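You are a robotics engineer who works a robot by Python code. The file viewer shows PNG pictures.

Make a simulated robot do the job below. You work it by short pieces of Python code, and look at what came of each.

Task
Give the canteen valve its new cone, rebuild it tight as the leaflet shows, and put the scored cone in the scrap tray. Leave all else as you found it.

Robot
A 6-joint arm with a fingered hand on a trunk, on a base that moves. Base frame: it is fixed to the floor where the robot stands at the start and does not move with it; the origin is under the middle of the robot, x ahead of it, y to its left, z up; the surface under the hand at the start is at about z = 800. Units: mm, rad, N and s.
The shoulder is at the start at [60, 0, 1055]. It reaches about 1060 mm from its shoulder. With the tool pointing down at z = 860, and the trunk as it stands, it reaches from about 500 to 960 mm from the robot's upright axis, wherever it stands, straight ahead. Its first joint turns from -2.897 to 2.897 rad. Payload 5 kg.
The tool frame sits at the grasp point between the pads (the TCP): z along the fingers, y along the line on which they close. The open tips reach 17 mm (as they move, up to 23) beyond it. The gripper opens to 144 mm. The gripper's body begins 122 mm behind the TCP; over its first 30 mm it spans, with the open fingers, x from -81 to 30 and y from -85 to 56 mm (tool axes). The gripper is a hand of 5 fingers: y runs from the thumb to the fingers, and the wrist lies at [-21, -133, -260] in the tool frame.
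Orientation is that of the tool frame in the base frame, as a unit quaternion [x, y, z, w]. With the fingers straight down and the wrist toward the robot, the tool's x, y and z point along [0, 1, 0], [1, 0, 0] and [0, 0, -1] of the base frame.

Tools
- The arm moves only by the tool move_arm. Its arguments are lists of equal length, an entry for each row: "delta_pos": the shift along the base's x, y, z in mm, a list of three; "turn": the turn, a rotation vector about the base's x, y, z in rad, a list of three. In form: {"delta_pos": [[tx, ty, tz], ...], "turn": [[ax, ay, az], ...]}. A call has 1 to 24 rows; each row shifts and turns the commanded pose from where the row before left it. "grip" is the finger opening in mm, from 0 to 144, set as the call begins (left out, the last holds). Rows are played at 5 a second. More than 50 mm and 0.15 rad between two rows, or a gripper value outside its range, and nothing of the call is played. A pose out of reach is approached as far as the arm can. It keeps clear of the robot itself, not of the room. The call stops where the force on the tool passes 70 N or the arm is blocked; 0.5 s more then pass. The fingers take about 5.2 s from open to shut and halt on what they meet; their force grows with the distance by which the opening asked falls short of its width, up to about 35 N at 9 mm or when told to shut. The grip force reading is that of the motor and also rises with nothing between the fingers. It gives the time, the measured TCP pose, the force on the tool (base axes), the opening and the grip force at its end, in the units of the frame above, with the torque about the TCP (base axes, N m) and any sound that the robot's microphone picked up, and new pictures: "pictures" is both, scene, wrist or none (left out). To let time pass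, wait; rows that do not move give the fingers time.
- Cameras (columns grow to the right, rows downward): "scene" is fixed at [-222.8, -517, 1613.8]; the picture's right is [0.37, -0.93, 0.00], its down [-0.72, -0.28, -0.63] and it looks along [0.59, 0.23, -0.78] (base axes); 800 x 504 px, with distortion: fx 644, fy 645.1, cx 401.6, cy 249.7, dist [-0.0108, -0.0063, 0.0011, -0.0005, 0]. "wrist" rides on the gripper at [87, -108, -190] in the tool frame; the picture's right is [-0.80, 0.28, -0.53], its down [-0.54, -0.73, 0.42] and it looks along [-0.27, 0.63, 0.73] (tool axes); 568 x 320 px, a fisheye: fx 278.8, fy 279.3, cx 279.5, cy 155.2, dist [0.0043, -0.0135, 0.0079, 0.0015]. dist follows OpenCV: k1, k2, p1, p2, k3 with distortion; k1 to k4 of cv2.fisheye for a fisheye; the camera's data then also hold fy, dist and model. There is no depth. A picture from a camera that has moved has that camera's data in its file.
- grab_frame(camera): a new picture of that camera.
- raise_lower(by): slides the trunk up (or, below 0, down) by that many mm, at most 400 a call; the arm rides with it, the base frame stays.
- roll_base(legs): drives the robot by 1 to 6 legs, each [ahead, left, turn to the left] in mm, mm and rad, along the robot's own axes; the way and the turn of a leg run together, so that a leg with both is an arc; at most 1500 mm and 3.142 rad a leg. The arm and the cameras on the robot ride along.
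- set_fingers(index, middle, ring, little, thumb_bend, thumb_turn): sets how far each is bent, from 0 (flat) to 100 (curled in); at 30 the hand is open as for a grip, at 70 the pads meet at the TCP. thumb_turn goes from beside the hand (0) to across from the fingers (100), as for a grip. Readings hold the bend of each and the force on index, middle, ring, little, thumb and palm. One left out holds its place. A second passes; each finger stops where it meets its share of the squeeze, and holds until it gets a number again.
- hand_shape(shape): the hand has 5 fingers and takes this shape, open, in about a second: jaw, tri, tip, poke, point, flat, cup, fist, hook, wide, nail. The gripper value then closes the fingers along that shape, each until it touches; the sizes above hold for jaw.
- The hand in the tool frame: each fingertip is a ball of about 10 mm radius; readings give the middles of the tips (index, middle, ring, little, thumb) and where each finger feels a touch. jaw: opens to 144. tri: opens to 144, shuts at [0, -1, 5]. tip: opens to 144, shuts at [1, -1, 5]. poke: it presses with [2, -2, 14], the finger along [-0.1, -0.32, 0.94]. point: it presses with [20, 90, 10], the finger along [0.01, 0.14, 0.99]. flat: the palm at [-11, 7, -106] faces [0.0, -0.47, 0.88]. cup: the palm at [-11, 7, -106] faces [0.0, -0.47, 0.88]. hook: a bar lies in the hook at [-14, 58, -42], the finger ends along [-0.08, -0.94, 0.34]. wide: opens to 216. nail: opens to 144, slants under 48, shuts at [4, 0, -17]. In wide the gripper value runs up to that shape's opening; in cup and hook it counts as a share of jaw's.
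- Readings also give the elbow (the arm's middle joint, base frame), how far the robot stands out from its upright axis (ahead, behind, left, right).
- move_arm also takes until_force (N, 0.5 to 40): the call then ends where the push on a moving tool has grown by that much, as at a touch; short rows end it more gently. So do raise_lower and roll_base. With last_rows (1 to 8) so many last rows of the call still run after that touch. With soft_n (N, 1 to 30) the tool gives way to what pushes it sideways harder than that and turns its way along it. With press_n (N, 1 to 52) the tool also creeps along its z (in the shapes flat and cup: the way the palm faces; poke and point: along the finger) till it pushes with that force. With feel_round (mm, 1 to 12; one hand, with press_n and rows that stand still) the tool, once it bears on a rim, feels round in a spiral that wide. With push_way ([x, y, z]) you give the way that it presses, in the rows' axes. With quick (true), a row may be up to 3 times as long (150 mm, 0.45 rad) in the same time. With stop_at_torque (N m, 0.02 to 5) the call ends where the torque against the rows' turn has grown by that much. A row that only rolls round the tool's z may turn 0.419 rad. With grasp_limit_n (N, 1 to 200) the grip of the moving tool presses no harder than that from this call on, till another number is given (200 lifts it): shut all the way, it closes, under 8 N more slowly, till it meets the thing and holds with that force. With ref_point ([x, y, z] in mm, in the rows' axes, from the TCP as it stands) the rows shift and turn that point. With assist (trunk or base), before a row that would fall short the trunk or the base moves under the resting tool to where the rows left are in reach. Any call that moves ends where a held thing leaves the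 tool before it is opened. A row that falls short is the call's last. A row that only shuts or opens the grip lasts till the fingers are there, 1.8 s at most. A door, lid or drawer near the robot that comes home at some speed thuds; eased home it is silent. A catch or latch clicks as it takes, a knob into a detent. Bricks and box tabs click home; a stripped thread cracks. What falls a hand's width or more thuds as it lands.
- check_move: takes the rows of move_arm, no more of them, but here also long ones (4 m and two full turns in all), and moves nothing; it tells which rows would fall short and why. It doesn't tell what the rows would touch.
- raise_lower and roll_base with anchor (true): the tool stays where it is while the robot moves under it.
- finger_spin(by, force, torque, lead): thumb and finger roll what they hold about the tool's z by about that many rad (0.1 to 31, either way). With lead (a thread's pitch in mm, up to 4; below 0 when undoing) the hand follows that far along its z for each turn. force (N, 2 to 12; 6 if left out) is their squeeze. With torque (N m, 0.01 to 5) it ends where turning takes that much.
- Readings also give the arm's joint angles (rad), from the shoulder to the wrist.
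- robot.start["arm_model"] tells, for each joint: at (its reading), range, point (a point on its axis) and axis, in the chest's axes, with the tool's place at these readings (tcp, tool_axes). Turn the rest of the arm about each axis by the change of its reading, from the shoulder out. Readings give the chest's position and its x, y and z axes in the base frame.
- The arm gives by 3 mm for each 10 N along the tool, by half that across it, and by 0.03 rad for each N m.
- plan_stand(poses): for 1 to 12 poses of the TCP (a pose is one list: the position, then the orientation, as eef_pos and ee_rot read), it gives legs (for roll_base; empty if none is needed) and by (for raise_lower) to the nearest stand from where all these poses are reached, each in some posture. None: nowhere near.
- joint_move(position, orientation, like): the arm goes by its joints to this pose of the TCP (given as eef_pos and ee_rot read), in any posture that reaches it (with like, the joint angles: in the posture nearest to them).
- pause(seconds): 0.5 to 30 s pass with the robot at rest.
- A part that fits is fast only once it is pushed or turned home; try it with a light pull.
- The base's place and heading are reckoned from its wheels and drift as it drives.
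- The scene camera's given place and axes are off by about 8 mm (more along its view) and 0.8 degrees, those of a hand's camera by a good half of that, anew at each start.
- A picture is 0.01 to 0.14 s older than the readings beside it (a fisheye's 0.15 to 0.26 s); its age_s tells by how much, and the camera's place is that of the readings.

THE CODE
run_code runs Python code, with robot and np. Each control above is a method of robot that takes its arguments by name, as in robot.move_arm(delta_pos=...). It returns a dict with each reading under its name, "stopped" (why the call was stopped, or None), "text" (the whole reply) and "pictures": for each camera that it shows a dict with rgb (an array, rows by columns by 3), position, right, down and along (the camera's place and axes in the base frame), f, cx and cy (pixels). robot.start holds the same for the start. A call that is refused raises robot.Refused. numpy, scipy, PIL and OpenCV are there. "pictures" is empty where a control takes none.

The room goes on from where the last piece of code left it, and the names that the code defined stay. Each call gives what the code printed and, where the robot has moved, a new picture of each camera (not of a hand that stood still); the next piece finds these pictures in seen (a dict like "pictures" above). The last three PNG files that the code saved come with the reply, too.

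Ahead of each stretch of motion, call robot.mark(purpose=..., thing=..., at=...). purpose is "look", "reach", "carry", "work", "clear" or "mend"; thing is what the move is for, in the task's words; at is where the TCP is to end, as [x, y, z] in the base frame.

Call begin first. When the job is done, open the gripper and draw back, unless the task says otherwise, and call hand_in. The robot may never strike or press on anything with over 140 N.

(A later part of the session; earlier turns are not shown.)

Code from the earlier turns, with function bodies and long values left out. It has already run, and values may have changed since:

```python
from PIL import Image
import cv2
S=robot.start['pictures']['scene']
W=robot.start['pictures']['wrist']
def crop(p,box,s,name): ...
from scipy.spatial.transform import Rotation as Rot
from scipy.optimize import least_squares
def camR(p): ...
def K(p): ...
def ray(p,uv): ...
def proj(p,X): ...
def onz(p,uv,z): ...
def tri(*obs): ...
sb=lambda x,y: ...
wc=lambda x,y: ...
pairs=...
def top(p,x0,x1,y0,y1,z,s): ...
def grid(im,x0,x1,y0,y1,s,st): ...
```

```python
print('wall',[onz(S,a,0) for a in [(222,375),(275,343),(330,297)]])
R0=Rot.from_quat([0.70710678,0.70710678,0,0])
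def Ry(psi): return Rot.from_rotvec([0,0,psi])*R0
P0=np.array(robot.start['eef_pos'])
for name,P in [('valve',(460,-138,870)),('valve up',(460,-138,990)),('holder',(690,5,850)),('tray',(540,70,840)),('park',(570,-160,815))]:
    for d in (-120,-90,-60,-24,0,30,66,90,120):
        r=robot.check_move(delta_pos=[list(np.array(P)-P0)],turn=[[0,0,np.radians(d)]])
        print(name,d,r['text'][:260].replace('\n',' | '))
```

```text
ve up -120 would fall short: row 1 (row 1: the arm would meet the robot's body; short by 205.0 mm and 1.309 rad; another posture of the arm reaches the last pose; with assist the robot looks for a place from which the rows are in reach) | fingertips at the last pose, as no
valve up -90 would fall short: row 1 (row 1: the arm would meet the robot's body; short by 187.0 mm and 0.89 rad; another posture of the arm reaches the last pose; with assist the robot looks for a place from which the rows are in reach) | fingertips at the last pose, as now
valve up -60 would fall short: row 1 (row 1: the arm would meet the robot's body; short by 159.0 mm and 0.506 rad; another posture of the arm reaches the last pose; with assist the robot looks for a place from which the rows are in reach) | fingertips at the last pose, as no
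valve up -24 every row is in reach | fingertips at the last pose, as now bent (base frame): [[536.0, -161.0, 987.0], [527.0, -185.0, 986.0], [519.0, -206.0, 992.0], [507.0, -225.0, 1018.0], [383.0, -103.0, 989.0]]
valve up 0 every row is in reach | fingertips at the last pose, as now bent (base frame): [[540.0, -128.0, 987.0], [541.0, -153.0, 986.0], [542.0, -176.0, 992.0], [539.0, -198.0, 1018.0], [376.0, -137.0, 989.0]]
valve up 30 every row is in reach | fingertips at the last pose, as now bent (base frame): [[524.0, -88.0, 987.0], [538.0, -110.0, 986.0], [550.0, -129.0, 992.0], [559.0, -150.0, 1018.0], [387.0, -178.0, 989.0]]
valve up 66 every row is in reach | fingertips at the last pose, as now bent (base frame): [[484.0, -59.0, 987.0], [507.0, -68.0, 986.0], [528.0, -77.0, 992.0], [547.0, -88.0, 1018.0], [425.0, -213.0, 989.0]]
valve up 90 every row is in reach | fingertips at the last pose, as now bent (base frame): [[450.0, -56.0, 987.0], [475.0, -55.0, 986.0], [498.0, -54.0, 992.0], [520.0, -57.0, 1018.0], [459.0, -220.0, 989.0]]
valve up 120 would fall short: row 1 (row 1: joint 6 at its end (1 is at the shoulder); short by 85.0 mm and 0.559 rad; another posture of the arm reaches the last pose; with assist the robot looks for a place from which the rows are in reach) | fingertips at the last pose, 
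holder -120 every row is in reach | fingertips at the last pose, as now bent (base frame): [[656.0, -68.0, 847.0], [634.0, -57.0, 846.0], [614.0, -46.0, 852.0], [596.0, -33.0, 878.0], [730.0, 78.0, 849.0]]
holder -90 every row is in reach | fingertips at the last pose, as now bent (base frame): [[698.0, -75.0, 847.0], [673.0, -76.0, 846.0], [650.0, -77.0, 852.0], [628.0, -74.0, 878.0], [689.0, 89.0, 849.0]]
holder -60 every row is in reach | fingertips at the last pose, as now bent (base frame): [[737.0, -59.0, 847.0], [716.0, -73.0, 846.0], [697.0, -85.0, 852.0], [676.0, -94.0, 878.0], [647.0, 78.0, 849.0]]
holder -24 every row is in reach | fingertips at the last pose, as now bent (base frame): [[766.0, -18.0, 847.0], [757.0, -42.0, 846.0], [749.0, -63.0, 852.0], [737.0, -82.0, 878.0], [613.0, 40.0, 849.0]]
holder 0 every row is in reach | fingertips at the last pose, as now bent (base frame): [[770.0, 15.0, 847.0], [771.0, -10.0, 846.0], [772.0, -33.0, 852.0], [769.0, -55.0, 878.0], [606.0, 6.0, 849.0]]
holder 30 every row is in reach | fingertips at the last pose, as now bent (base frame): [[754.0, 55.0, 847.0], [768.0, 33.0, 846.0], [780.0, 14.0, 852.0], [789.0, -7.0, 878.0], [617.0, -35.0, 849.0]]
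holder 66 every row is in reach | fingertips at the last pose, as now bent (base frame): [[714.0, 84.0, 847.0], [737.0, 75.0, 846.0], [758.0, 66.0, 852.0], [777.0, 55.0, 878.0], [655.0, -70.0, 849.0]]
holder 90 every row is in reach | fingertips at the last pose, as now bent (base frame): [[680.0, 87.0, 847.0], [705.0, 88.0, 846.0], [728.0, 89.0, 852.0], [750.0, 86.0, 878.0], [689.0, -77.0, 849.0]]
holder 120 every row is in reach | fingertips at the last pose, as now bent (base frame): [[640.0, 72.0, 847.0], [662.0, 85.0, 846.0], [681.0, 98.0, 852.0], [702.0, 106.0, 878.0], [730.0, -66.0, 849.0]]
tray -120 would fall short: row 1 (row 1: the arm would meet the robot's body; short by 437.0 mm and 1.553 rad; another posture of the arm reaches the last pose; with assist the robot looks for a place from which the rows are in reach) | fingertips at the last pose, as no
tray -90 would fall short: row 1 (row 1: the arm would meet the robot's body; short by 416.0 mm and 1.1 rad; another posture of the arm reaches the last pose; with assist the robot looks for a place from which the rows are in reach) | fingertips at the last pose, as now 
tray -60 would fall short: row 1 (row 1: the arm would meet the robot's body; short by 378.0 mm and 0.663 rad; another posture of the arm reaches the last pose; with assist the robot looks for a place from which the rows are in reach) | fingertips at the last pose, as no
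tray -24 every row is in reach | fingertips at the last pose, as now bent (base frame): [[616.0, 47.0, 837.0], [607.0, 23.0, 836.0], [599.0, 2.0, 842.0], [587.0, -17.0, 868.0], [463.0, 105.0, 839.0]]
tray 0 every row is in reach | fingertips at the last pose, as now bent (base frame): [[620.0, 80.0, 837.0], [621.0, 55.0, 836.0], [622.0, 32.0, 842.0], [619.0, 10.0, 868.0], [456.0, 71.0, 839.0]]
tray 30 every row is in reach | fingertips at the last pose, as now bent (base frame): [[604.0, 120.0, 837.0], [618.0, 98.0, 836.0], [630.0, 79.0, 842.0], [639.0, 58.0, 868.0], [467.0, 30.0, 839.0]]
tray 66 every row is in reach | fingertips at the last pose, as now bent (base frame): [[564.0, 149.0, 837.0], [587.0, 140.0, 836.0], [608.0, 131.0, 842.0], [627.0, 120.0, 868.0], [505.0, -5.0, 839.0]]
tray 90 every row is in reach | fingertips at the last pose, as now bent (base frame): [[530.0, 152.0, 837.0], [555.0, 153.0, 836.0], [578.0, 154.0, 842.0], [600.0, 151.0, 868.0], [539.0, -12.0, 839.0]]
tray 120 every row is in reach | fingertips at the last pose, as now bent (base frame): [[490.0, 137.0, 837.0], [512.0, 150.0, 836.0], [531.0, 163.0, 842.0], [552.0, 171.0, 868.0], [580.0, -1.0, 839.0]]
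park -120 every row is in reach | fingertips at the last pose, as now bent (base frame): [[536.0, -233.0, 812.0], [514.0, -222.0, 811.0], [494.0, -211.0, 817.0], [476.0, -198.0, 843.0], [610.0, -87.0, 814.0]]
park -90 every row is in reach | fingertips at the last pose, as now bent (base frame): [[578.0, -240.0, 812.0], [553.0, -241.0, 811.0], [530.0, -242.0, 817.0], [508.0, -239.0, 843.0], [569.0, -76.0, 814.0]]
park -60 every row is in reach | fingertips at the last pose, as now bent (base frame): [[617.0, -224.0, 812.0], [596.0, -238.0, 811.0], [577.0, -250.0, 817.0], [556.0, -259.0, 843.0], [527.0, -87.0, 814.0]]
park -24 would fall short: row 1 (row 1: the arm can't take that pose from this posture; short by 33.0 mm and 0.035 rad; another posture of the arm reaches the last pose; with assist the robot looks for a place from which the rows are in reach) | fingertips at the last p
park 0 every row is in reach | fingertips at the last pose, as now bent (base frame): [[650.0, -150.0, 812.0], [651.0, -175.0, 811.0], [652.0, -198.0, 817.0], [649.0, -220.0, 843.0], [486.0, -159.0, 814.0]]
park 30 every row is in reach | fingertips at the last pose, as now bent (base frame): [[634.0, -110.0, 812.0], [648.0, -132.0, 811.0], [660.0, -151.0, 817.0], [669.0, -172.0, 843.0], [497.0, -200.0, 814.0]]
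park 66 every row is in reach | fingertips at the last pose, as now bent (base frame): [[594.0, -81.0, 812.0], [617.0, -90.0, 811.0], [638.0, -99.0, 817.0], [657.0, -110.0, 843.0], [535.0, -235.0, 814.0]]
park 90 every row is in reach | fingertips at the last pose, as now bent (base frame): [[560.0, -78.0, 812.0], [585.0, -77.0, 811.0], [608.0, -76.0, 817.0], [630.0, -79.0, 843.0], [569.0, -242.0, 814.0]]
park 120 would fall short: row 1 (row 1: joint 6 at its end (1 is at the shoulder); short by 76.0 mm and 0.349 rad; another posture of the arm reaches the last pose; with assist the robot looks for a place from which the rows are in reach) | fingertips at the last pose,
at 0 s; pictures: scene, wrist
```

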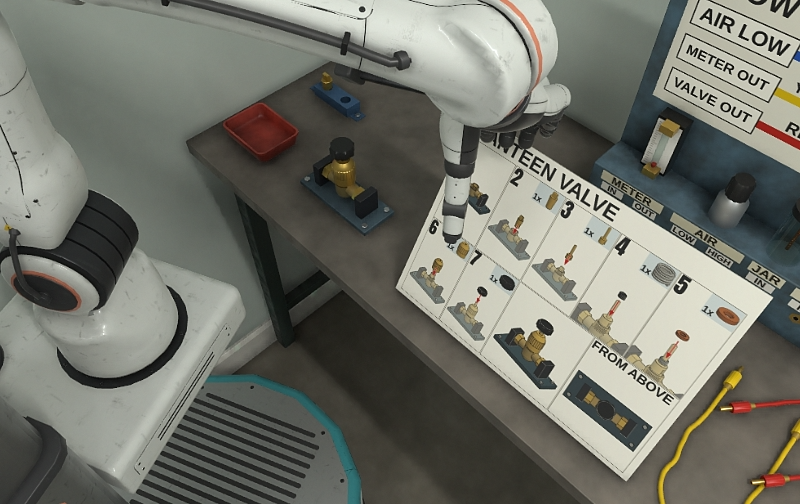

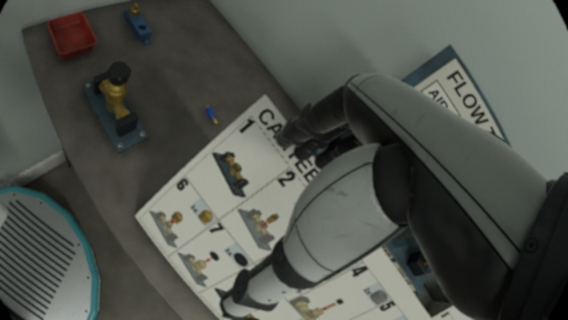

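```python
print('wall',[onz(S,a,0) for a in [(222,375),(275,343),(330,297)]])
AM=robot.start['arm_model']; q0=np.array(AM['at']); chest=np.array(robot.start['chest position'])
def fk(q,pts=False):
    Rm=np.eye(3);t=np.zeros(3);P=[]
    for i in range(7):
        a=np.array(AM['axis'][i]);p=np.array(AM['point'][i]);P.append(Rm@p+t+chest)
        if np.linalg.norm(a)<.5: continue
        Ri=Rot.from_rotvec(a/np.linalg.norm(a)*(q[i]-q0[i])).as_matrix()
        t=t+Rm@(p-Ri@p);Rm=Rm@Ri
    if pts: return np.array(P)
    return Rm@np.array(AM['tcp'])+t+chest,Rm@np.array(AM['tool_axes']).T
def ik(P,R,qi):
    def f(q):
        p,Rm=fk(q);return np.r_[p-P,300*Rot.from_matrix(Rm@R.as_matrix().T).as_rotvec(),1e-2*(q-qi)]
    return least_squares(f,qi).x
def ikpath(P,psi,Pa=P0,psia=0,q=q0):
    for s in np.linspace(0,1,10)[1:]: q=ik(Pa+(np.array(P)-Pa)*s,Ry(psia+(psi-psia)*s),q)
    return q
for name,P in [('valve',(460,-138,870)),('holder',(690,5,850)),('park',(570,-160,815))]:
    for d in (-60,-45,-24,0,30,66,90):
        q=ikpath(P,np.radians(d))
        r=robot.check_move(delta_pos=[list(np.array(P)-P0)],turn=[[0,0,np.radians(d)]])
        print(name,d,q.round(2),fk(q,True)[3].round(),r['text'][:70].split('\n')[0])
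```

```text
wall [array([393.195, 262.788,   0.   ]), array([538.146, 174.491,  -0.   ]), array([741.937,  96.047,   0.   ])]
valve -60 [ 0.11 -0.07 -0.    2.48 -1.25  0.68  1.64] [  75.   -1. 1411.] every row is in reach
valve -45 [ 0.2  -0.12 -0.    2.54 -1.24  0.43  1.48] [  55.    1. 1411.] every row is in reach
valve -24 [ 0.37 -0.15 -0.    2.56 -0.39  0.1   0.38] [  48.    5. 1411.] every row is in reach
valve 0 [ 0.54 -0.08  0.    2.5   1.03  0.4  -1.66] [  68.   -4. 1411.] every row is in reach
valve 30 [ 0.65  0.07  0.    2.33  0.76  0.85 -2.15] [ 111.  -38. 1405.] every row is in reach
valve 66 [ 0.63  0.27  0.    2.07  0.37  1.29 -2.58] [ 165.  -77. 1386.] every row is in reach
valve 90 [ 0.57  0.38  0.    1.91  0.11  1.53 -2.87] [ 200.  -90. 1370.] every row is in reach
holder -60 [-0.2   0.53 -0.    1.72 -1.12  1.    1.55] [ 269.   43. 1340.] every row is in reach
holder -45 [-0.16  0.47 -0.    1.83 -1.13  0.76  1.45] [ 252.   31. 1353.] every row is in reach
holder -24 [-0.08  0.41  0.    1.92 -1.03  0.42  1.2 ] [ 236.   14. 1364.] every row is in reach
holder 0 [ 0.03  0.4   0.    1.94  0.08  0.19 -0.2 ] [ 234.   -5. 1366.] every row is in reach
holder 30 [ 0.15  0.48 -0.    1.81  0.77  0.57 -1.57] [ 255.  -29. 1351.] every row is in reach
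holder 66 [ 0.21  0.66 -0.    1.51  0.47  1.15 -2.13] [ 303.  -51. 1310.] every row is in reach
holder 90 [ 0.19  0.81 -0.    1.25  0.21  1.54 -2.47] [ 339.  -55. 1270.] every row is in reach
park -60 [ 0.13  0.32  0.    2.17 -1.35  0.63  1.78] [ 208.  -19. 1378.] every row is in reach
park -45 [ 0.2   0.28 -0.    2.23 -1.48  0.4   1.76] [ 193.  -27. 1384.] every row is in reach
park -24 [ 0.32  0.26 -0.    2.26  1.2  -0.07 -1.09] [ 183.  -40. 1387.] would fall short: row 1 (row 1: the arm can't take that pose from this
park 0 [ 0.45  0.3   0.    2.2   1.34  0.31 -1.86] [ 188.  -61. 1381.] every row is in reach
park 30 [ 0.54  0.42  0.    2.02  0.87  0.75 -2.12] [ 213.  -92. 1363.] every row is in reach
park 66 [ 0.55  0.59 -0.    1.73  0.41  1.25 -2.51] [ 257. -120. 1326.] every row is in reach
park 90 [ 0.5   0.71  0.    1.53  0.12  1.55 -2.8 ] [ 288. -125. 1298.] every row is in reach
at 0 s; pictures: scene, wrist
```

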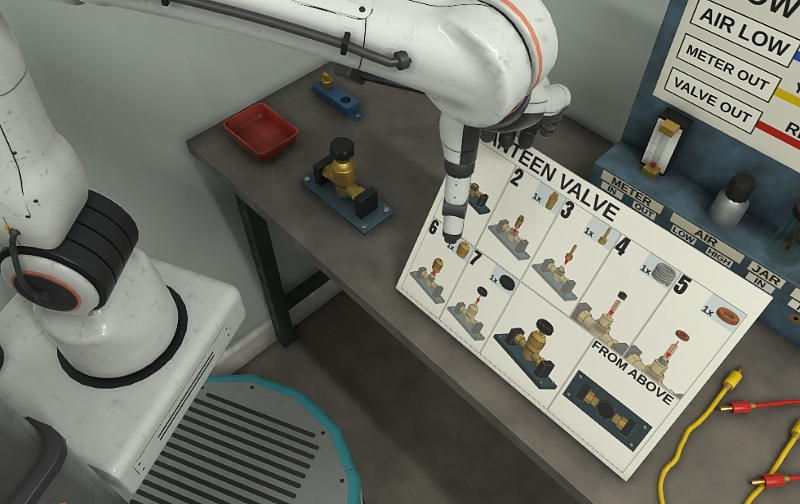

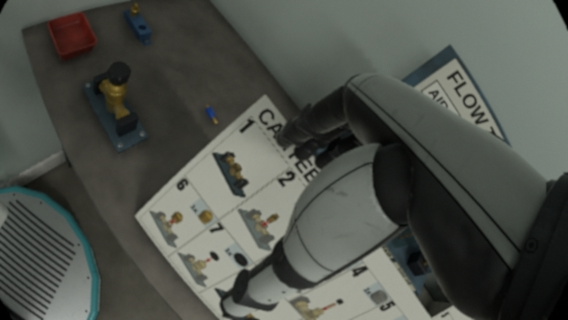

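```python
TA=np.radians(-24);U=np.array([np.cos(TA),np.sin(TA),0]);V=np.array([-np.sin(TA),np.cos(TA),0])
def onplane(p,uv,P,n):
    o,d=ray(p,uv); return o+d*((np.array(P)-o)@n)/(d@n)
bl=onz(W,wc(472,757),803);print('top left',onplane(W,wc(930,330),bl,V))
br=onz(S,(626,480),803);print('top right',onplane(S,(772,297),br,V))
from scipy.interpolate import CubicSpline
from scipy.spatial.transform import Slerp
last=robot.start; LOG=[]; PICS=[]
def rep(r,full=False):
    global last; last=r; LOG.append({k:v for k,v in r.items() if k!='pictures'})
    e=(Rot.from_quat(r['ee_rot'])*R0.inv()).as_euler('ZYX',degrees=True).round(2)
    if full: print(r['text'])
    else:
        known=set(robot.start.keys())
        print('t',r['clock'],'pos',r['eef_pos'],'ypr',e,'F',r['contact_force'],'T',r['wrist_torque'],'w',r['width'],'gf',r['gripper_force'],'ff',r['finger forces'],'stop',r['stopped'],{k:v for k,v in r.items() if k not in known})
    return r
def cur(): return np.array(last['eef_pos'],float),Rot.from_quat(last['ee_rot'])
def bez(pts,s):
    P=[np.array(p,float) for p in pts]
    while len(P)>1: P=[a*(1-s)+b*s for a,b in zip(P[:-1],P[1:])]
    return P[0]
def rows(pts,R=None,step=30,rstep=0.1,n=None,start=None):
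    p,Rc=start or cur(); pts=[p]+list(pts); R=Rc if R is None else R
    ss=np.linspace(0,1,200);C=np.array([bez(pts,s) for s in ss]);L=np.r_[0,np.cumsum(np.linalg.norm(np.diff(C,axis=0),axis=1))]
    rv=(R*Rc.inv()).as_rotvec()
    if n is None: n=int(min(24,max(1,np.ceil(1.35*max(L[-1]/step,np.linalg.norm(rv)/rstep)))))
    t=np.linspace(0,1,n+1);e=.35*t+.65*(3*t**2-2*t**3)
    Q=np.stack([np.interp(e*L[-1],L,C[:,i]) for i in range(3)],1)
    return dict(delta_pos=np.diff(Q,axis=0).tolist(),turn=(np.diff(e)[:,None]*rv).tolist())
def go(pts,R=None,step=30,rstep=0.1,n=None,**kw):
    return rep(robot.move_arm(**rows(pts,R,step,rstep,n),**kw))
def snap():
    w=robot.grab_frame(camera='wrist')['pictures']['wrist'];s=robot.grab_frame(camera='scene')['pictures']['scene']
    PICS.append(dict(w=w,s=s,pos=np.array(last['eef_pos']),rot=last['ee_rot'],tips=last['fingertips']));print('pic',len(PICS)-1);return w,s
PICS.append(dict(w=W,s=S,pos=P0,rot=robot.start['ee_rot'],tips=robot.start['fingertips']))
print(robot.check_move(**rows([(325,-230,1115),(457,-140,1110)],Ry(TA),40))['text'])
```

```text
top left [ 447.646 -350.957 1061.71 ]
top right [ 1118.433 -1109.539   130.115]
would fall short: row 6, 7, 8, 9, 10, 11 (row 6: the arm would meet the robot's body; short by 31.0 mm and 0.035 rad; another posture of the arm reaches the last pose; with assist the robot looks for a place from which the rows are in reach)
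fingertips at the last pose, as now bent (base frame): [[533.0, -163.0, 1107.0], [524.0, -187.0, 1106.0], [516.0, -208.0, 1112.0], [504.0, -227.0, 1138.0], [380.0, -105.0, 1109.0]]
at 0 s; pictures: scene, wrist
```

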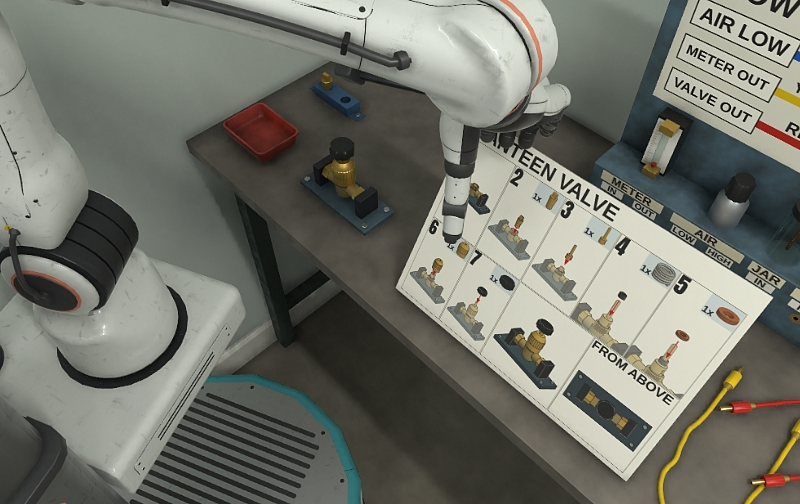

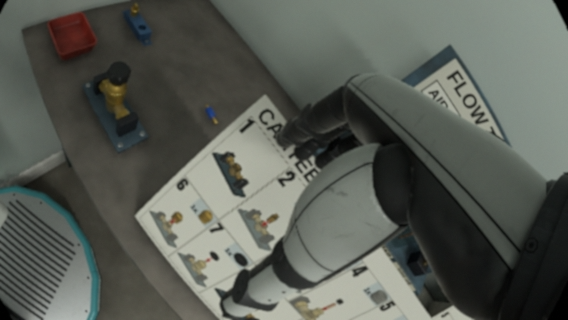

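```python
print(robot.check_move(**rows([(380,-300,1150),(457,-140,1110)],Ry(TA),40))['text'].split('\n')[0])
for dz in (0,80,130):
  for z in (865,930,1000):
    out=[]
    for d in (-60,-45,-24,0,45,90):
        P=np.array([455,-138,z+dz])
        r=robot.check_move(delta_pos=[list(P-P0),[0,0,0]],turn=[[0,0,0],[0,0,np.radians(d)]])
        out.append((d,'ok' if r['text'].startswith('every') else r['text'][32:70]))
    print(dz,z,ikpath(P,TA).round(2),out)
```

```text
would fall short: row 8, 9, 10, 11 (row 8: the arm would meet the robot's body; short by 31.0 mm and 0.035 rad; another posture of the arm reaches the last pose; with assist the robot looks for a place from which the rows are in reach)
0 865 [ 0.37 -0.15 -0.    2.58 -0.42  0.08  0.41] [(-60, 'joint 3 at its end (1 is at the should'), (-45, 'joint 3 at its end (1 is at the should'), (-24, 'joint 3 at its end (1 is at the should'), (0, 'ok'), (45, 'ok'), (90, 'ok')]
0 930 [ 0.37 -0.3  -0.    2.52 -0.18  0.33  0.05] [(-60, 'ok'), (-45, 'ok'), (-24, 'ok'), (0, 'ok'), (45, 'ok'), (90, 'ok')]
0 1000 [ 0.37 -0.41 -0.    2.41 -0.2   0.58 -0.06] [(-60, 'ok'), (-45, 'ok'), (-24, 'ok'), (0, 'ok'), (45, 'ok'), (90, 'ok')]
80 865 [ 0.37 -0.33 -0.    2.5  -0.18  0.38  0.02] [(-60, 'ok'), (-45, 'ok'), (-24, 'ok'), (0, 'ok'), (45, 'ok'), (90, 'ok')]
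80 930 [ 0.37 -0.42  0.    2.39 -0.21  0.61 -0.07] [(-60, 'ok'), (-45, 'ok'), (-24, 'ok'), (0, 'ok'), (45, 'ok'), (90, 'ok')]
80 1000 [ 0.37 -0.47 -0.    2.25 -0.26  0.83 -0.15] [(-60, 'ok'), (-45, 'ok'), (-24, 'ok'), (0, 'ok'), (45, 'ok'), (90, 'ok')]
130 865 [ 0.37 -0.4  -0.    2.42 -0.2   0.56 -0.05] [(-60, 'ok'), (-45, 'ok'), (-24, 'ok'), (0, 'ok'), (45, 'ok'), (90, 'ok')]
130 930 [ 0.37 -0.46  0.    2.3  -0.24  0.77 -0.13] [(-60, 'ok'), (-45, 'ok'), (-24, 'ok'), (0, 'ok'), (45, 'ok'), (90, 'ok')]
130 1000 [ 0.37 -0.48 -0.    2.14 -0.3   0.98 -0.2 ] [(-60, 'ok'), (-45, 'ok'), (-24, 'ok'), (0, 'ok'), (45, 'ok'), (90, 'ok')]
at 0 s; pictures: scene, wrist
```

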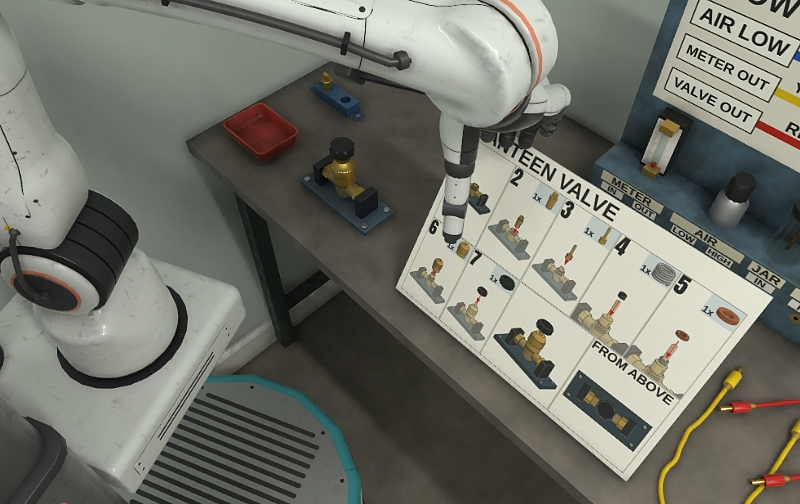

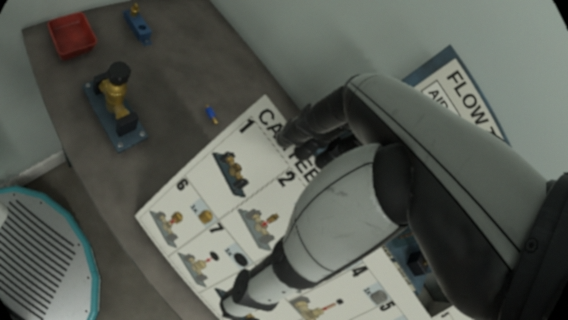

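```python
rw=rows([(365,-290,1160),(458,-140,1095)],Ry(0),40)
c=robot.check_move(**rw)['text'];print(c)
if c.startswith('every'):
    robot.mark(purpose='reach',thing='valve knob',at=[458,-140,918])
    rep(robot.hand_shape(shape='tri'))
    rep(robot.move_arm(**rw,grip=80),True)
    w,s=snap()
    crop(w,(0,0,568,320),2.5,'a.png');crop(s,(390,110,780,490),3.3,'b.png')
```

```text
every row is in reach
fingertips at the last pose, as now bent (base frame): [[538.0, -130.0, 1092.0], [539.0, -155.0, 1091.0], [540.0, -178.0, 1097.0], [537.0, -200.0, 1123.0], [374.0, -139.0, 1094.0]]
t 0.9 pos [293.7, -404.2, 1094.9] ypr [0. 0. 0.] F [0.9, 0.8, 0.3] T [-0.02, -0.01, -0.02] w 143.2 gf 0.1 ff [0.1, 0.0, 0.0, 0.1, 0.0, 0.1] stop None {}
clock: 3.6
eef_pos: [456.4, -140.0, 1095.8]
ee_rot: [0.707, 0.707, -0.002, 0.0]
contact_force: [-0.1, -0.2, 0.4]
wrist_torque: [-0.03, -0.02, 0.0]
width: 79.4
gripper_force: 0.1
shape: tri
bend: [48.0, 48.0, 95.0, 96.0, 48.0, 100.0]
finger forces: [0.0, 0.0, 0.0, 0.0, 0.0, 0.0]
fingertips: [[11.9, 50.0, 5.8], [-12.8, 49.7, 5.2], [-35.2, -10.7, -79.3], [-51.9, -12.2, -88.6], [-0.4, -51.1, 4.3]]
joint angles: [0.548, -0.396, 0.0, 2.157, 0.159, 1.002, -1.011]
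elbow: [-23.3, 53.8, 1399.0]
joints allow a turn about the tool's z of: [4.363, -1.571]
trunk travel left (down, up): [-464.0, 126.0]
robot x, y, heading: [-3.2, -1.8, 0.001]
stands out: [554.0, 319.0, 319.0, 319.0]
chest position: [-0.9, 0.9, 1054.1]
chest axes: [[1.0, 0.0, -0.0001], [0.0, 1.0, -0.0001], [0.0001, 0.0001, 1.0]]
pic 1
at 4 s; pictures: scene, wrist, a.png, b.png
```

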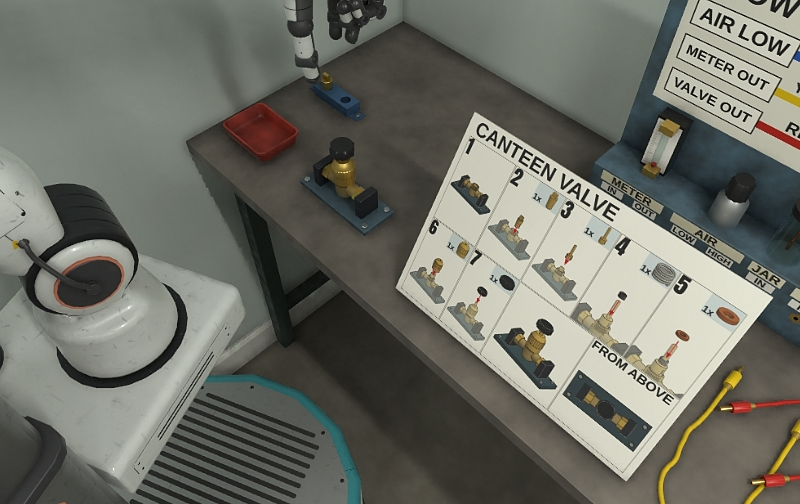

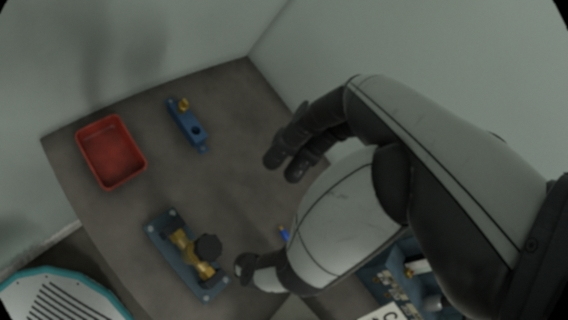

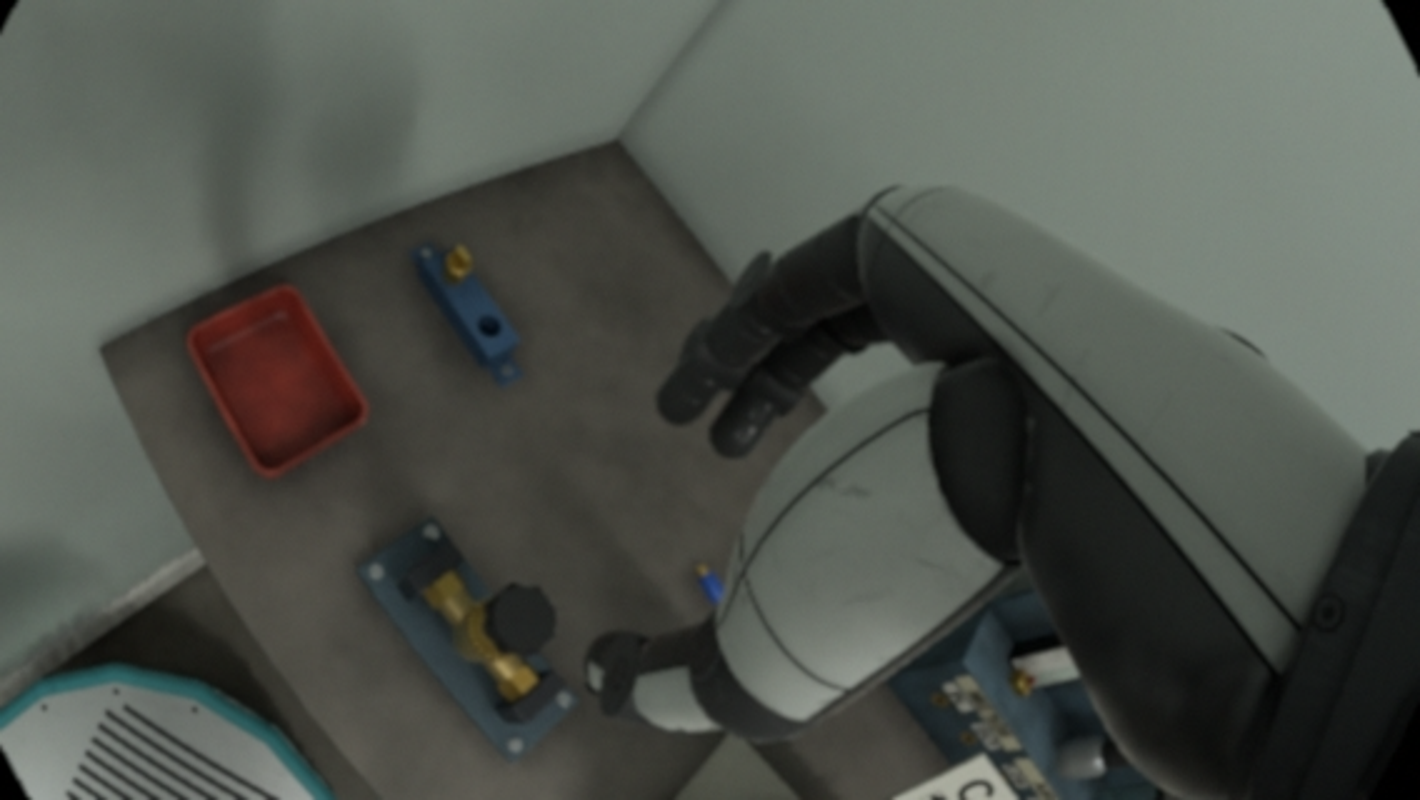

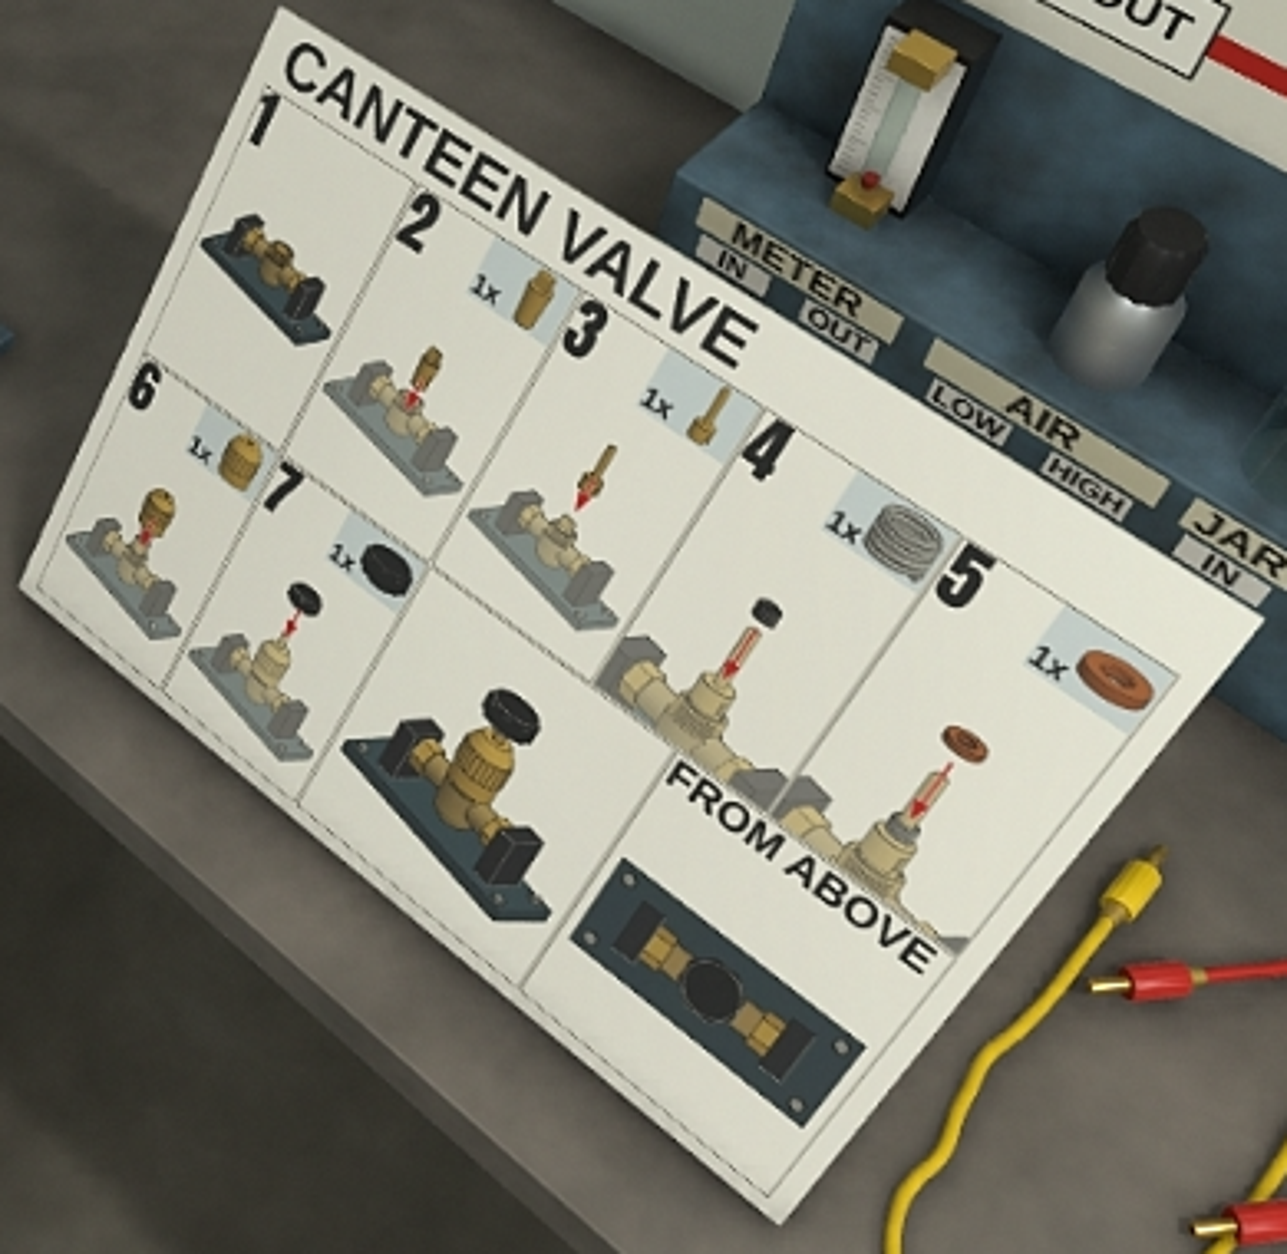

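```python
print(tri((PICS[1]['w'],(524/2.5-.5,618/2.5-.5)),(W,wc(420,245))), tri((PICS[1]['w'],(524/2.5-.5,618/2.5-.5)),(S,sb(793,508))))
rep(robot.raise_lower(by=-90)); w,s=snap(); crop(w,(0,0,400,320),3.5,'a.png')
go([(458,-139,965)],Ry(TA),grip=70); w,s=snap(); crop(w,(0,0,400,320),3.5,'b.png')
print(last['fingertips'])
```

```text
(array([ 453.6, -139.1,  926.5]), [0.0, 0.0]) (array([ 458.2, -143.1,  923.9]), [4.7, 4.7])
t 5.3 pos [456.0, -140.9, 1005.8] ypr [0. 0. 0.] F [-0.9, 0.1, -0.4] T [0.03, -0.01, -0.01] w 79.4 gf 0.1 ff [0.0, 0.0, 0.0, 0.1, 0.0, 0.0] stop None {}
pic 2
t 7.1 pos [460.2, -139.3, 964.4] ypr [-23.99  -0.06   0.1 ] F [0.4, -0.6, 0.0] T [-0.05, 0.01, 0.0] w 69.4 gf 0.0 ff [0.0, 0.1, 0.0, 0.0, 0.0, 0.0] stop None {"joints allow a turn about the tool's z of": [3.84, 0.0]}
pic 3
[[12.0, 45.1, 5.9], [-12.4, 45.3, 5.2], [-33.7, -10.1, -77.8], [-50.5, -11.7, -87.8], [0.2, -45.3, 3.5]]
at 7 s; pictures: scene, wrist, a.png, b.png
```

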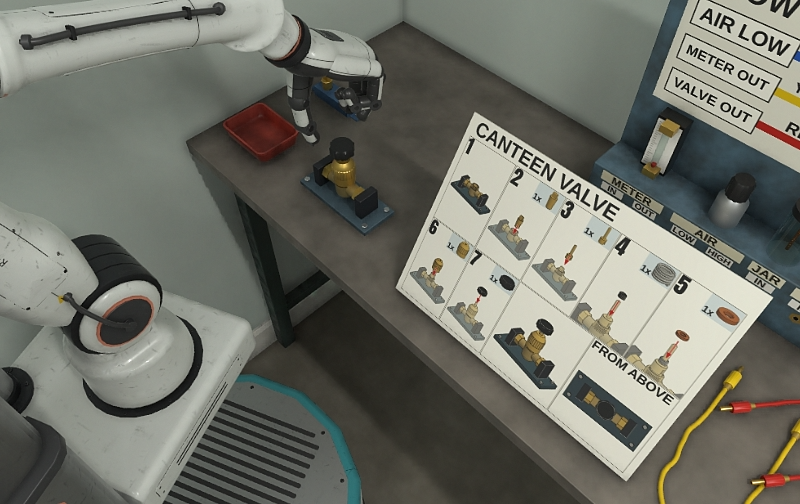

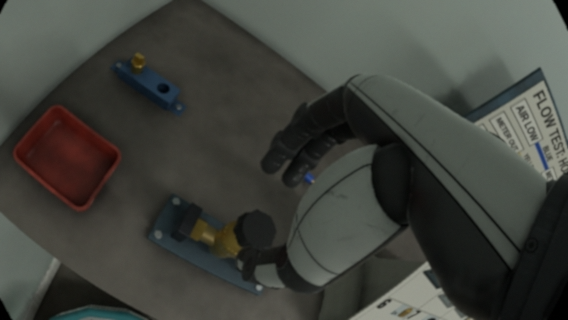

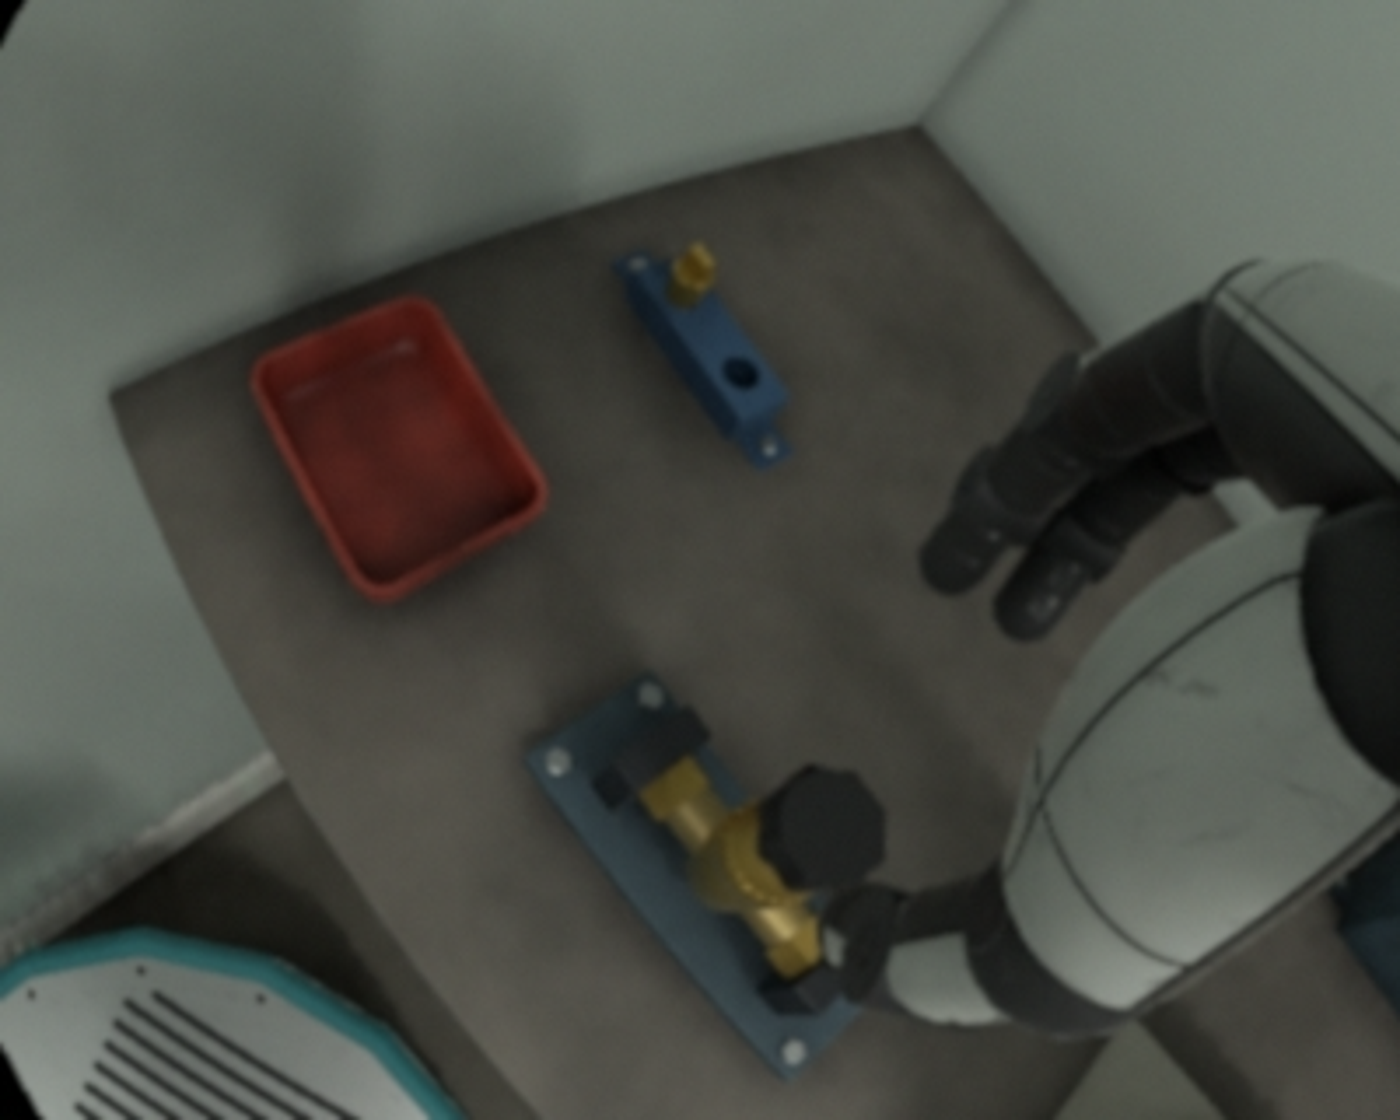

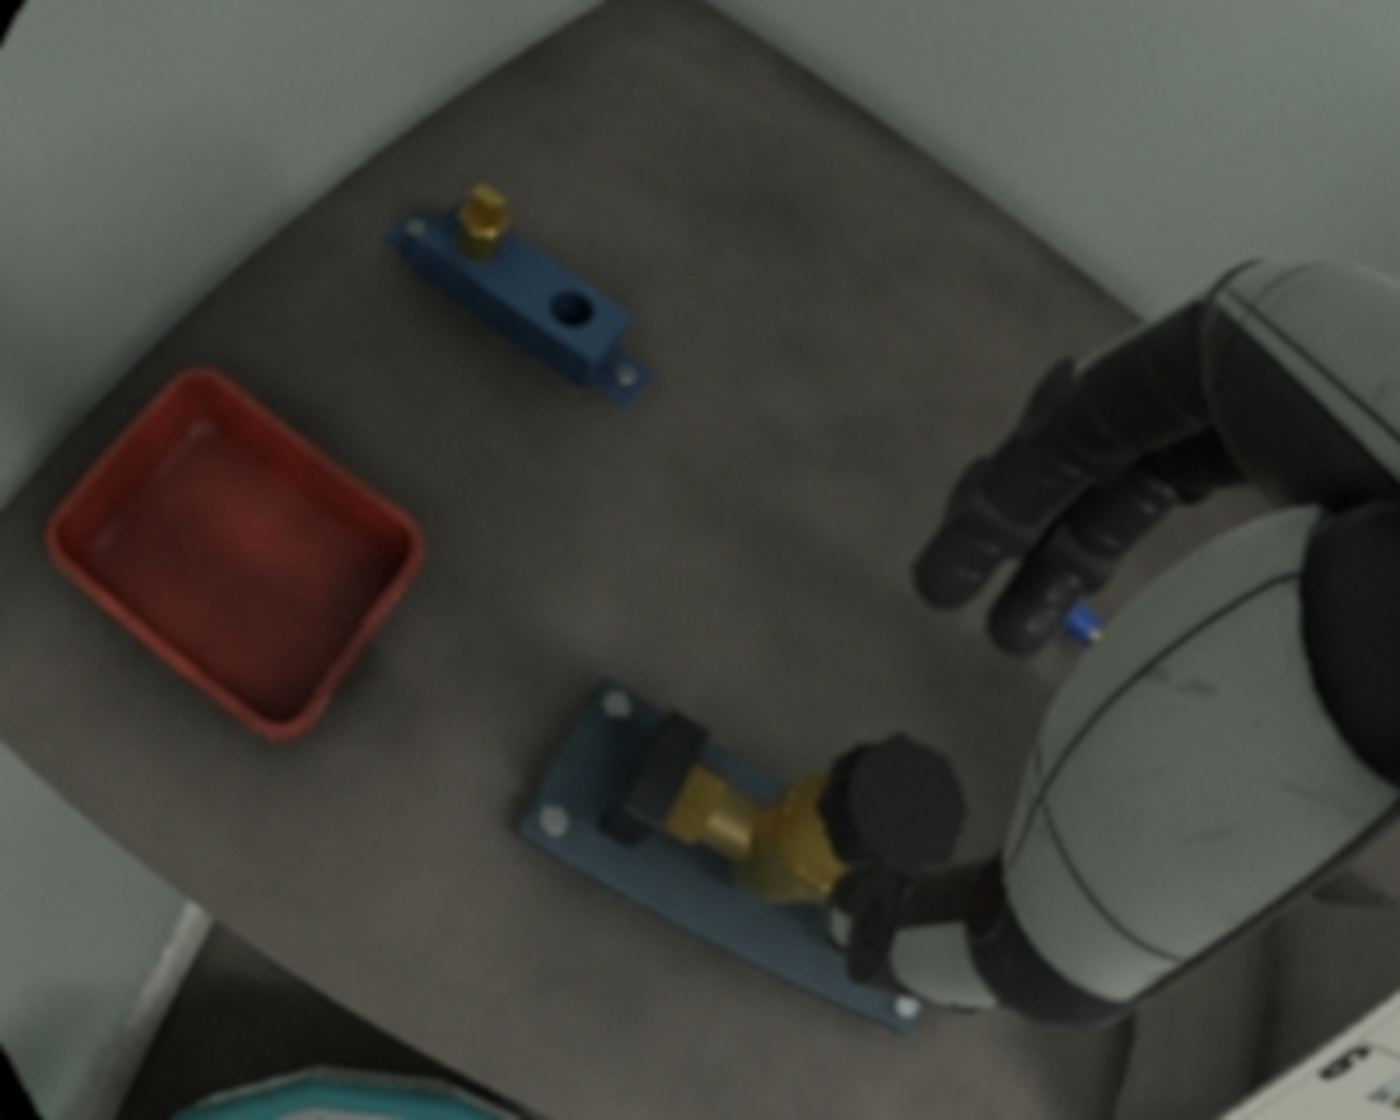

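```python
def blob(p,uv,r=4,sign=1):
    g=np.asarray(p['rgb']).astype(float)[...,0 if sign>0 else 2]*sign; u=np.array(uv,float)
    for _ in range(6):
        ys,xs=np.mgrid[-r:r+.01:.25,-r:r+.01:.25]
        v=cv2.remap(g.astype(np.float32),(xs+u[0]).astype(np.float32),(ys+u[1]).astype(np.float32),cv2.INTER_CUBIC)
        rr=np.hypot(xs,ys);m=rr<=r;bg=np.percentile(v[m&(rr>r-1)],70);pk=v[m].max()
        wgt=np.clip((v-bg)/(pk-bg),.25,.65)-.25;wgt*=m
        u=u+np.array([(wgt*xs).sum(),(wgt*ys).sum()])/wgt.sum()
    return u
w25=lambda x,y:(x/2.5-.5,y/2.5-.5)
OBS=[]
def add(i,cam,name,uv,r=None,sign=1,sig=.3):
    p=PICS[i][cam]; u=blob(p,uv,r,sign) if r else np.array(uv,float)
    OBS.append((i,cam,name,u,sig))
for n,a in dict(NL=(583,712),NR=(927,993),FR=(1058,897),HR=(887,331)).items(): add(0,'s',n,sb(*a),4.5,sig=.4)
add(0,'s','hole',sb(813,238))
for n,a in dict(NL=(307,298),NR=(421,506),FR=(499,468),HR=(514,147)).items(): add(0,'w',n,wc(*a),4,sig=.4)
add(0,'w','hole',wc(498,96),5,-1)
for n,a in dict(NL=(376,572),FL=(431,531),NR=(515,745),FR=(566,699),HR=(508,371),HL=(426,253)).items(): add(1,'w',n,w25(*a),4.5 if n[0]!='H' else 3.5)
add(1,'w','hole',w25(489,326),6,-1)
for n,a in dict(NL=(557,762),FL=(650,694),NR=(794,1051),HR=(768,447),HL=(638,264)).items(): add(2,'w',n,wc(*a),5.5 if n[0]!='H' else 4)
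add(2,'w','hole',wc(741,373),7,-1)
for n,a in dict(NL=(553,821),FL=(617,704),NR=(906,1006),HR=(625,376),HL=(415,229)).items(): add(3,'w',n,wc(*a),6 if n[0]!='H' else 4.5)
add(3,'w','hole',wc(571,308),7.5,-1)
add(0,'s','TC',(186.5,141),sig=1);add(0,'w','TC',wc(77,103),sig=1);add(1,'w','TC',w25(99,347),sig=1);add(2,'w','TC',wc(108,393),sig=1)
add(1,'s','TB',(404,21.5),sig=1);add(1,'w','TB',w25(617,139),sig=1);add(2,'w','TB',wc(918,124),sig=1)
add(1,'s','LT',(390+280/3.3-.5,110+6/3.3-.5),sig=.7);add(0,'w','LT',wc(930,329),sig=.7);add(1,'w','LT',w25(985,754),sig=.7)
TIPS=[(2,0,wc(952,562)),(2,1,wc(1025,610)),(3,0,wc(945,576)),(3,1,wc(1019,624))]
CAL=np.zeros(12)
def cal(p,c=None):
    c=CAL if c is None else c; c=c[:6] if p['model']=='fisheye' else c[6:12]
    Rm=camR(p);u_,_,vt=np.linalg.svd(Rm);Rm=u_@vt;R2=Rm@Rot.from_rotvec(c[3:]).as_matrix()
    q=dict(p);q['position']=p['position']+Rm@c[:3];q['right'],q['down'],q['along']=R2.T;return q
def tipw(i,k): return PICS[i]['pos']+Rot.from_quat(PICS[i]['rot']).apply(PICS[i]['tips'][k])
def BA(usetips=True,extra=None,verbose=True):
    global CAL,LM
    names=sorted({o[2] for o in OBS})
    X0=[tri(*[(PICS[o[0]][o[1]],o[3]) for o in OBS if o[2]==n])[0] for n in names]
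    idx=sorted({o[0] for o in OBS if o[1]=='w'})
    def f(x):
        L=dict(zip(names,x[12:12+3*len(names)].reshape(-1,3)));D=dict(zip(idx,x[12+3*len(names):].reshape(-1,6)));r=[]
        for i,cam,n,u,sig in OBS:
            c=x[:12].copy()
            if cam=='w': c[:6]+=D[i]
            r+=list((proj(cal(PICS[i][cam],c),L[n])[0]-u)/sig)
        if usetips:
            for i,k,u in TIPS: r+=list((proj(cal(PICS[i]['w'],x),tipw(i,k))[0]-u)/1.5)
        if extra: r+=list(extra(L))
        return np.r_[r,x[:12]/np.array([3,3,4,.006,.006,.006,6,6,10,.012,.012,.012]),(x[12+3*len(names):].reshape(-1,6)/np.array([.35]*3+[.001]*3)).ravel()]
    sol=least_squares(f,np.r_[np.zeros(12),np.ravel(X0),np.zeros(6*len(idx))],x_scale='jac')
    CAL=sol.x[:12];LM=dict(zip(names,sol.x[12:12+3*len(names)].reshape(-1,3)));sd=np.sqrt(np.diag(np.linalg.inv(sol.jac.T@sol.jac)))
    print('cal',CAL,'cost',sol.cost,len(OBS))
    if verbose:
        for j,n in enumerate(names): print(n,LM[n].round(1),sd[12+3*j:15+3*j].round(1))
    print('centre',(LM['NL']+LM['NR']+LM['FL']+LM['FR'])/4, 'ang',np.degrees(np.arctan2(*(LM['NL']-LM['NR'])[:2])),np.degrees(np.arctan2(*(LM['HL']-LM['HR'])[:2])))
    print('tips res',[ (proj(cal(PICS[i]['w']),tipw(i,k))[0]-u).round(1) for i,k,u in TIPS])
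BA(False);BA(True)
print(tri(*[(cal(PICS[i]['w']),u) for i,u in [(0,wc(420,245)),(1,w25(524,618)),(2,wc(831,827)),(3,wc(903,805))]],(cal(S),sb(793,508))))
```

```text
cal [  4.031   9.684   3.776  -0.002  -0.001   0.001 -11.894 -16.063 -12.93
  -0.028   0.01    0.011] cost 346.9688867753965 39
FL [503.7 -90.4 806.6] [2.  1.7 5.4]
FR [ 440.8 -226.7  806.9] [1.8 1.7 3.8]
HL [709.8  35.8 797.1] [5.2 2.1 6.9]
HR [674.2 -82.7 773.2] [2.1 1.8 4.5]
LT [ 440.3 -359.7 1060.1] [1.9 1.7 3.6]
NL [455.9 -70.  809.8] [1.7 1.6 3.9]
NR [ 394.9 -206.7  806.7] [1.7 1.7 3.6]
TB [1041.9  -36.6  759.8] [10.9  3.3  9. ]
TC [473.3 192.6 798.5] [2.9 3.7 6.2]
hole [672.2 -47.4 813.2] [2.2 1.7 4.4]
centre [ 448.809 -148.475  807.503] ang 24.05491696706779 16.715167666847968
tips res [array([ 5.1, -5. ]), array([ 5.2, -4.8]), array([ 4. , -5.4]), array([ 4. , -5.5])]
cal [  7.466   5.485  -0.523  -0.001   0.001   0.001 -11.861 -19.865 -15.424
  -0.026   0.011   0.01 ] cost 350.94593672356706 39
FL [505.4 -90.4 814.9] [1.8 1.3 4.3]
FR [ 442.8 -226.6  814.5] [1.4 1.4 2.3]
HL [711.4  35.6 805. ] [5.1 1.8 6.2]
HR [675.7 -82.8 781.5] [2.  1.5 3.1]
LT [ 441.9 -359.2 1067.4] [1.7 1.3 2.1]
NL [457.9 -70.2 817.3] [1.3 1.3 2.5]
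NR [ 397.  -206.7  814.2] [1.3 1.3 2.1]
TB [1042.   -36.6  769.5] [10.8  3.1  8.1]
TC [475.2 192.1 805.8] [2.7 3.6 5.5]
hole [673.7 -47.4 821.3] [2.  1.4 3.1]
centre [ 450.792 -148.464  815.226] ang 24.026294048613526 16.756872705572853
tips res [array([ 1. , -0.2]), array([ 0.8, -0.3]), array([-0.1, -0.5]), array([-0.4, -1. ])]
(array([ 451.3, -148.7,  928.5]), [0.5, 0.5, 1.2, 1.1, 1.9])
at 7 s; pictures: none, as the robot has not moved
```

```python
def patch(p,u,h=12,s=6,marks=()):
    ys,xs=np.mgrid[-h:h:1/s,-h:h:1/s]
    im=cv2.remap(np.asarray(p['rgb']).astype(np.uint8),(xs+u[0]).astype(np.float32),(ys+u[1]).astype(np.float32),cv2.INTER_CUBIC)
    return im
def showobs(obs):
    T=[]
    for i,cam,n,u,sig in obs:
        im=patch(PICS[i][cam],u);im=np.clip(im*1.7,0,255).astype(np.uint8);cv2.drawMarker(im,(72,72),(255,0,0),0,8,1);cv2.putText(im,f'{i}{cam} {n}',(2,12),0,.45,(255,255,0));T.append(im)
    while len(T)%8:T.append(T[0]*0)
    Image.fromarray(np.vstack([np.hstack(T[k:k+8]) for k in range(0,len(T),8)])).save('a.png')
showobs(OBS)
```

```text
at 7 s; pictures: a.png
```

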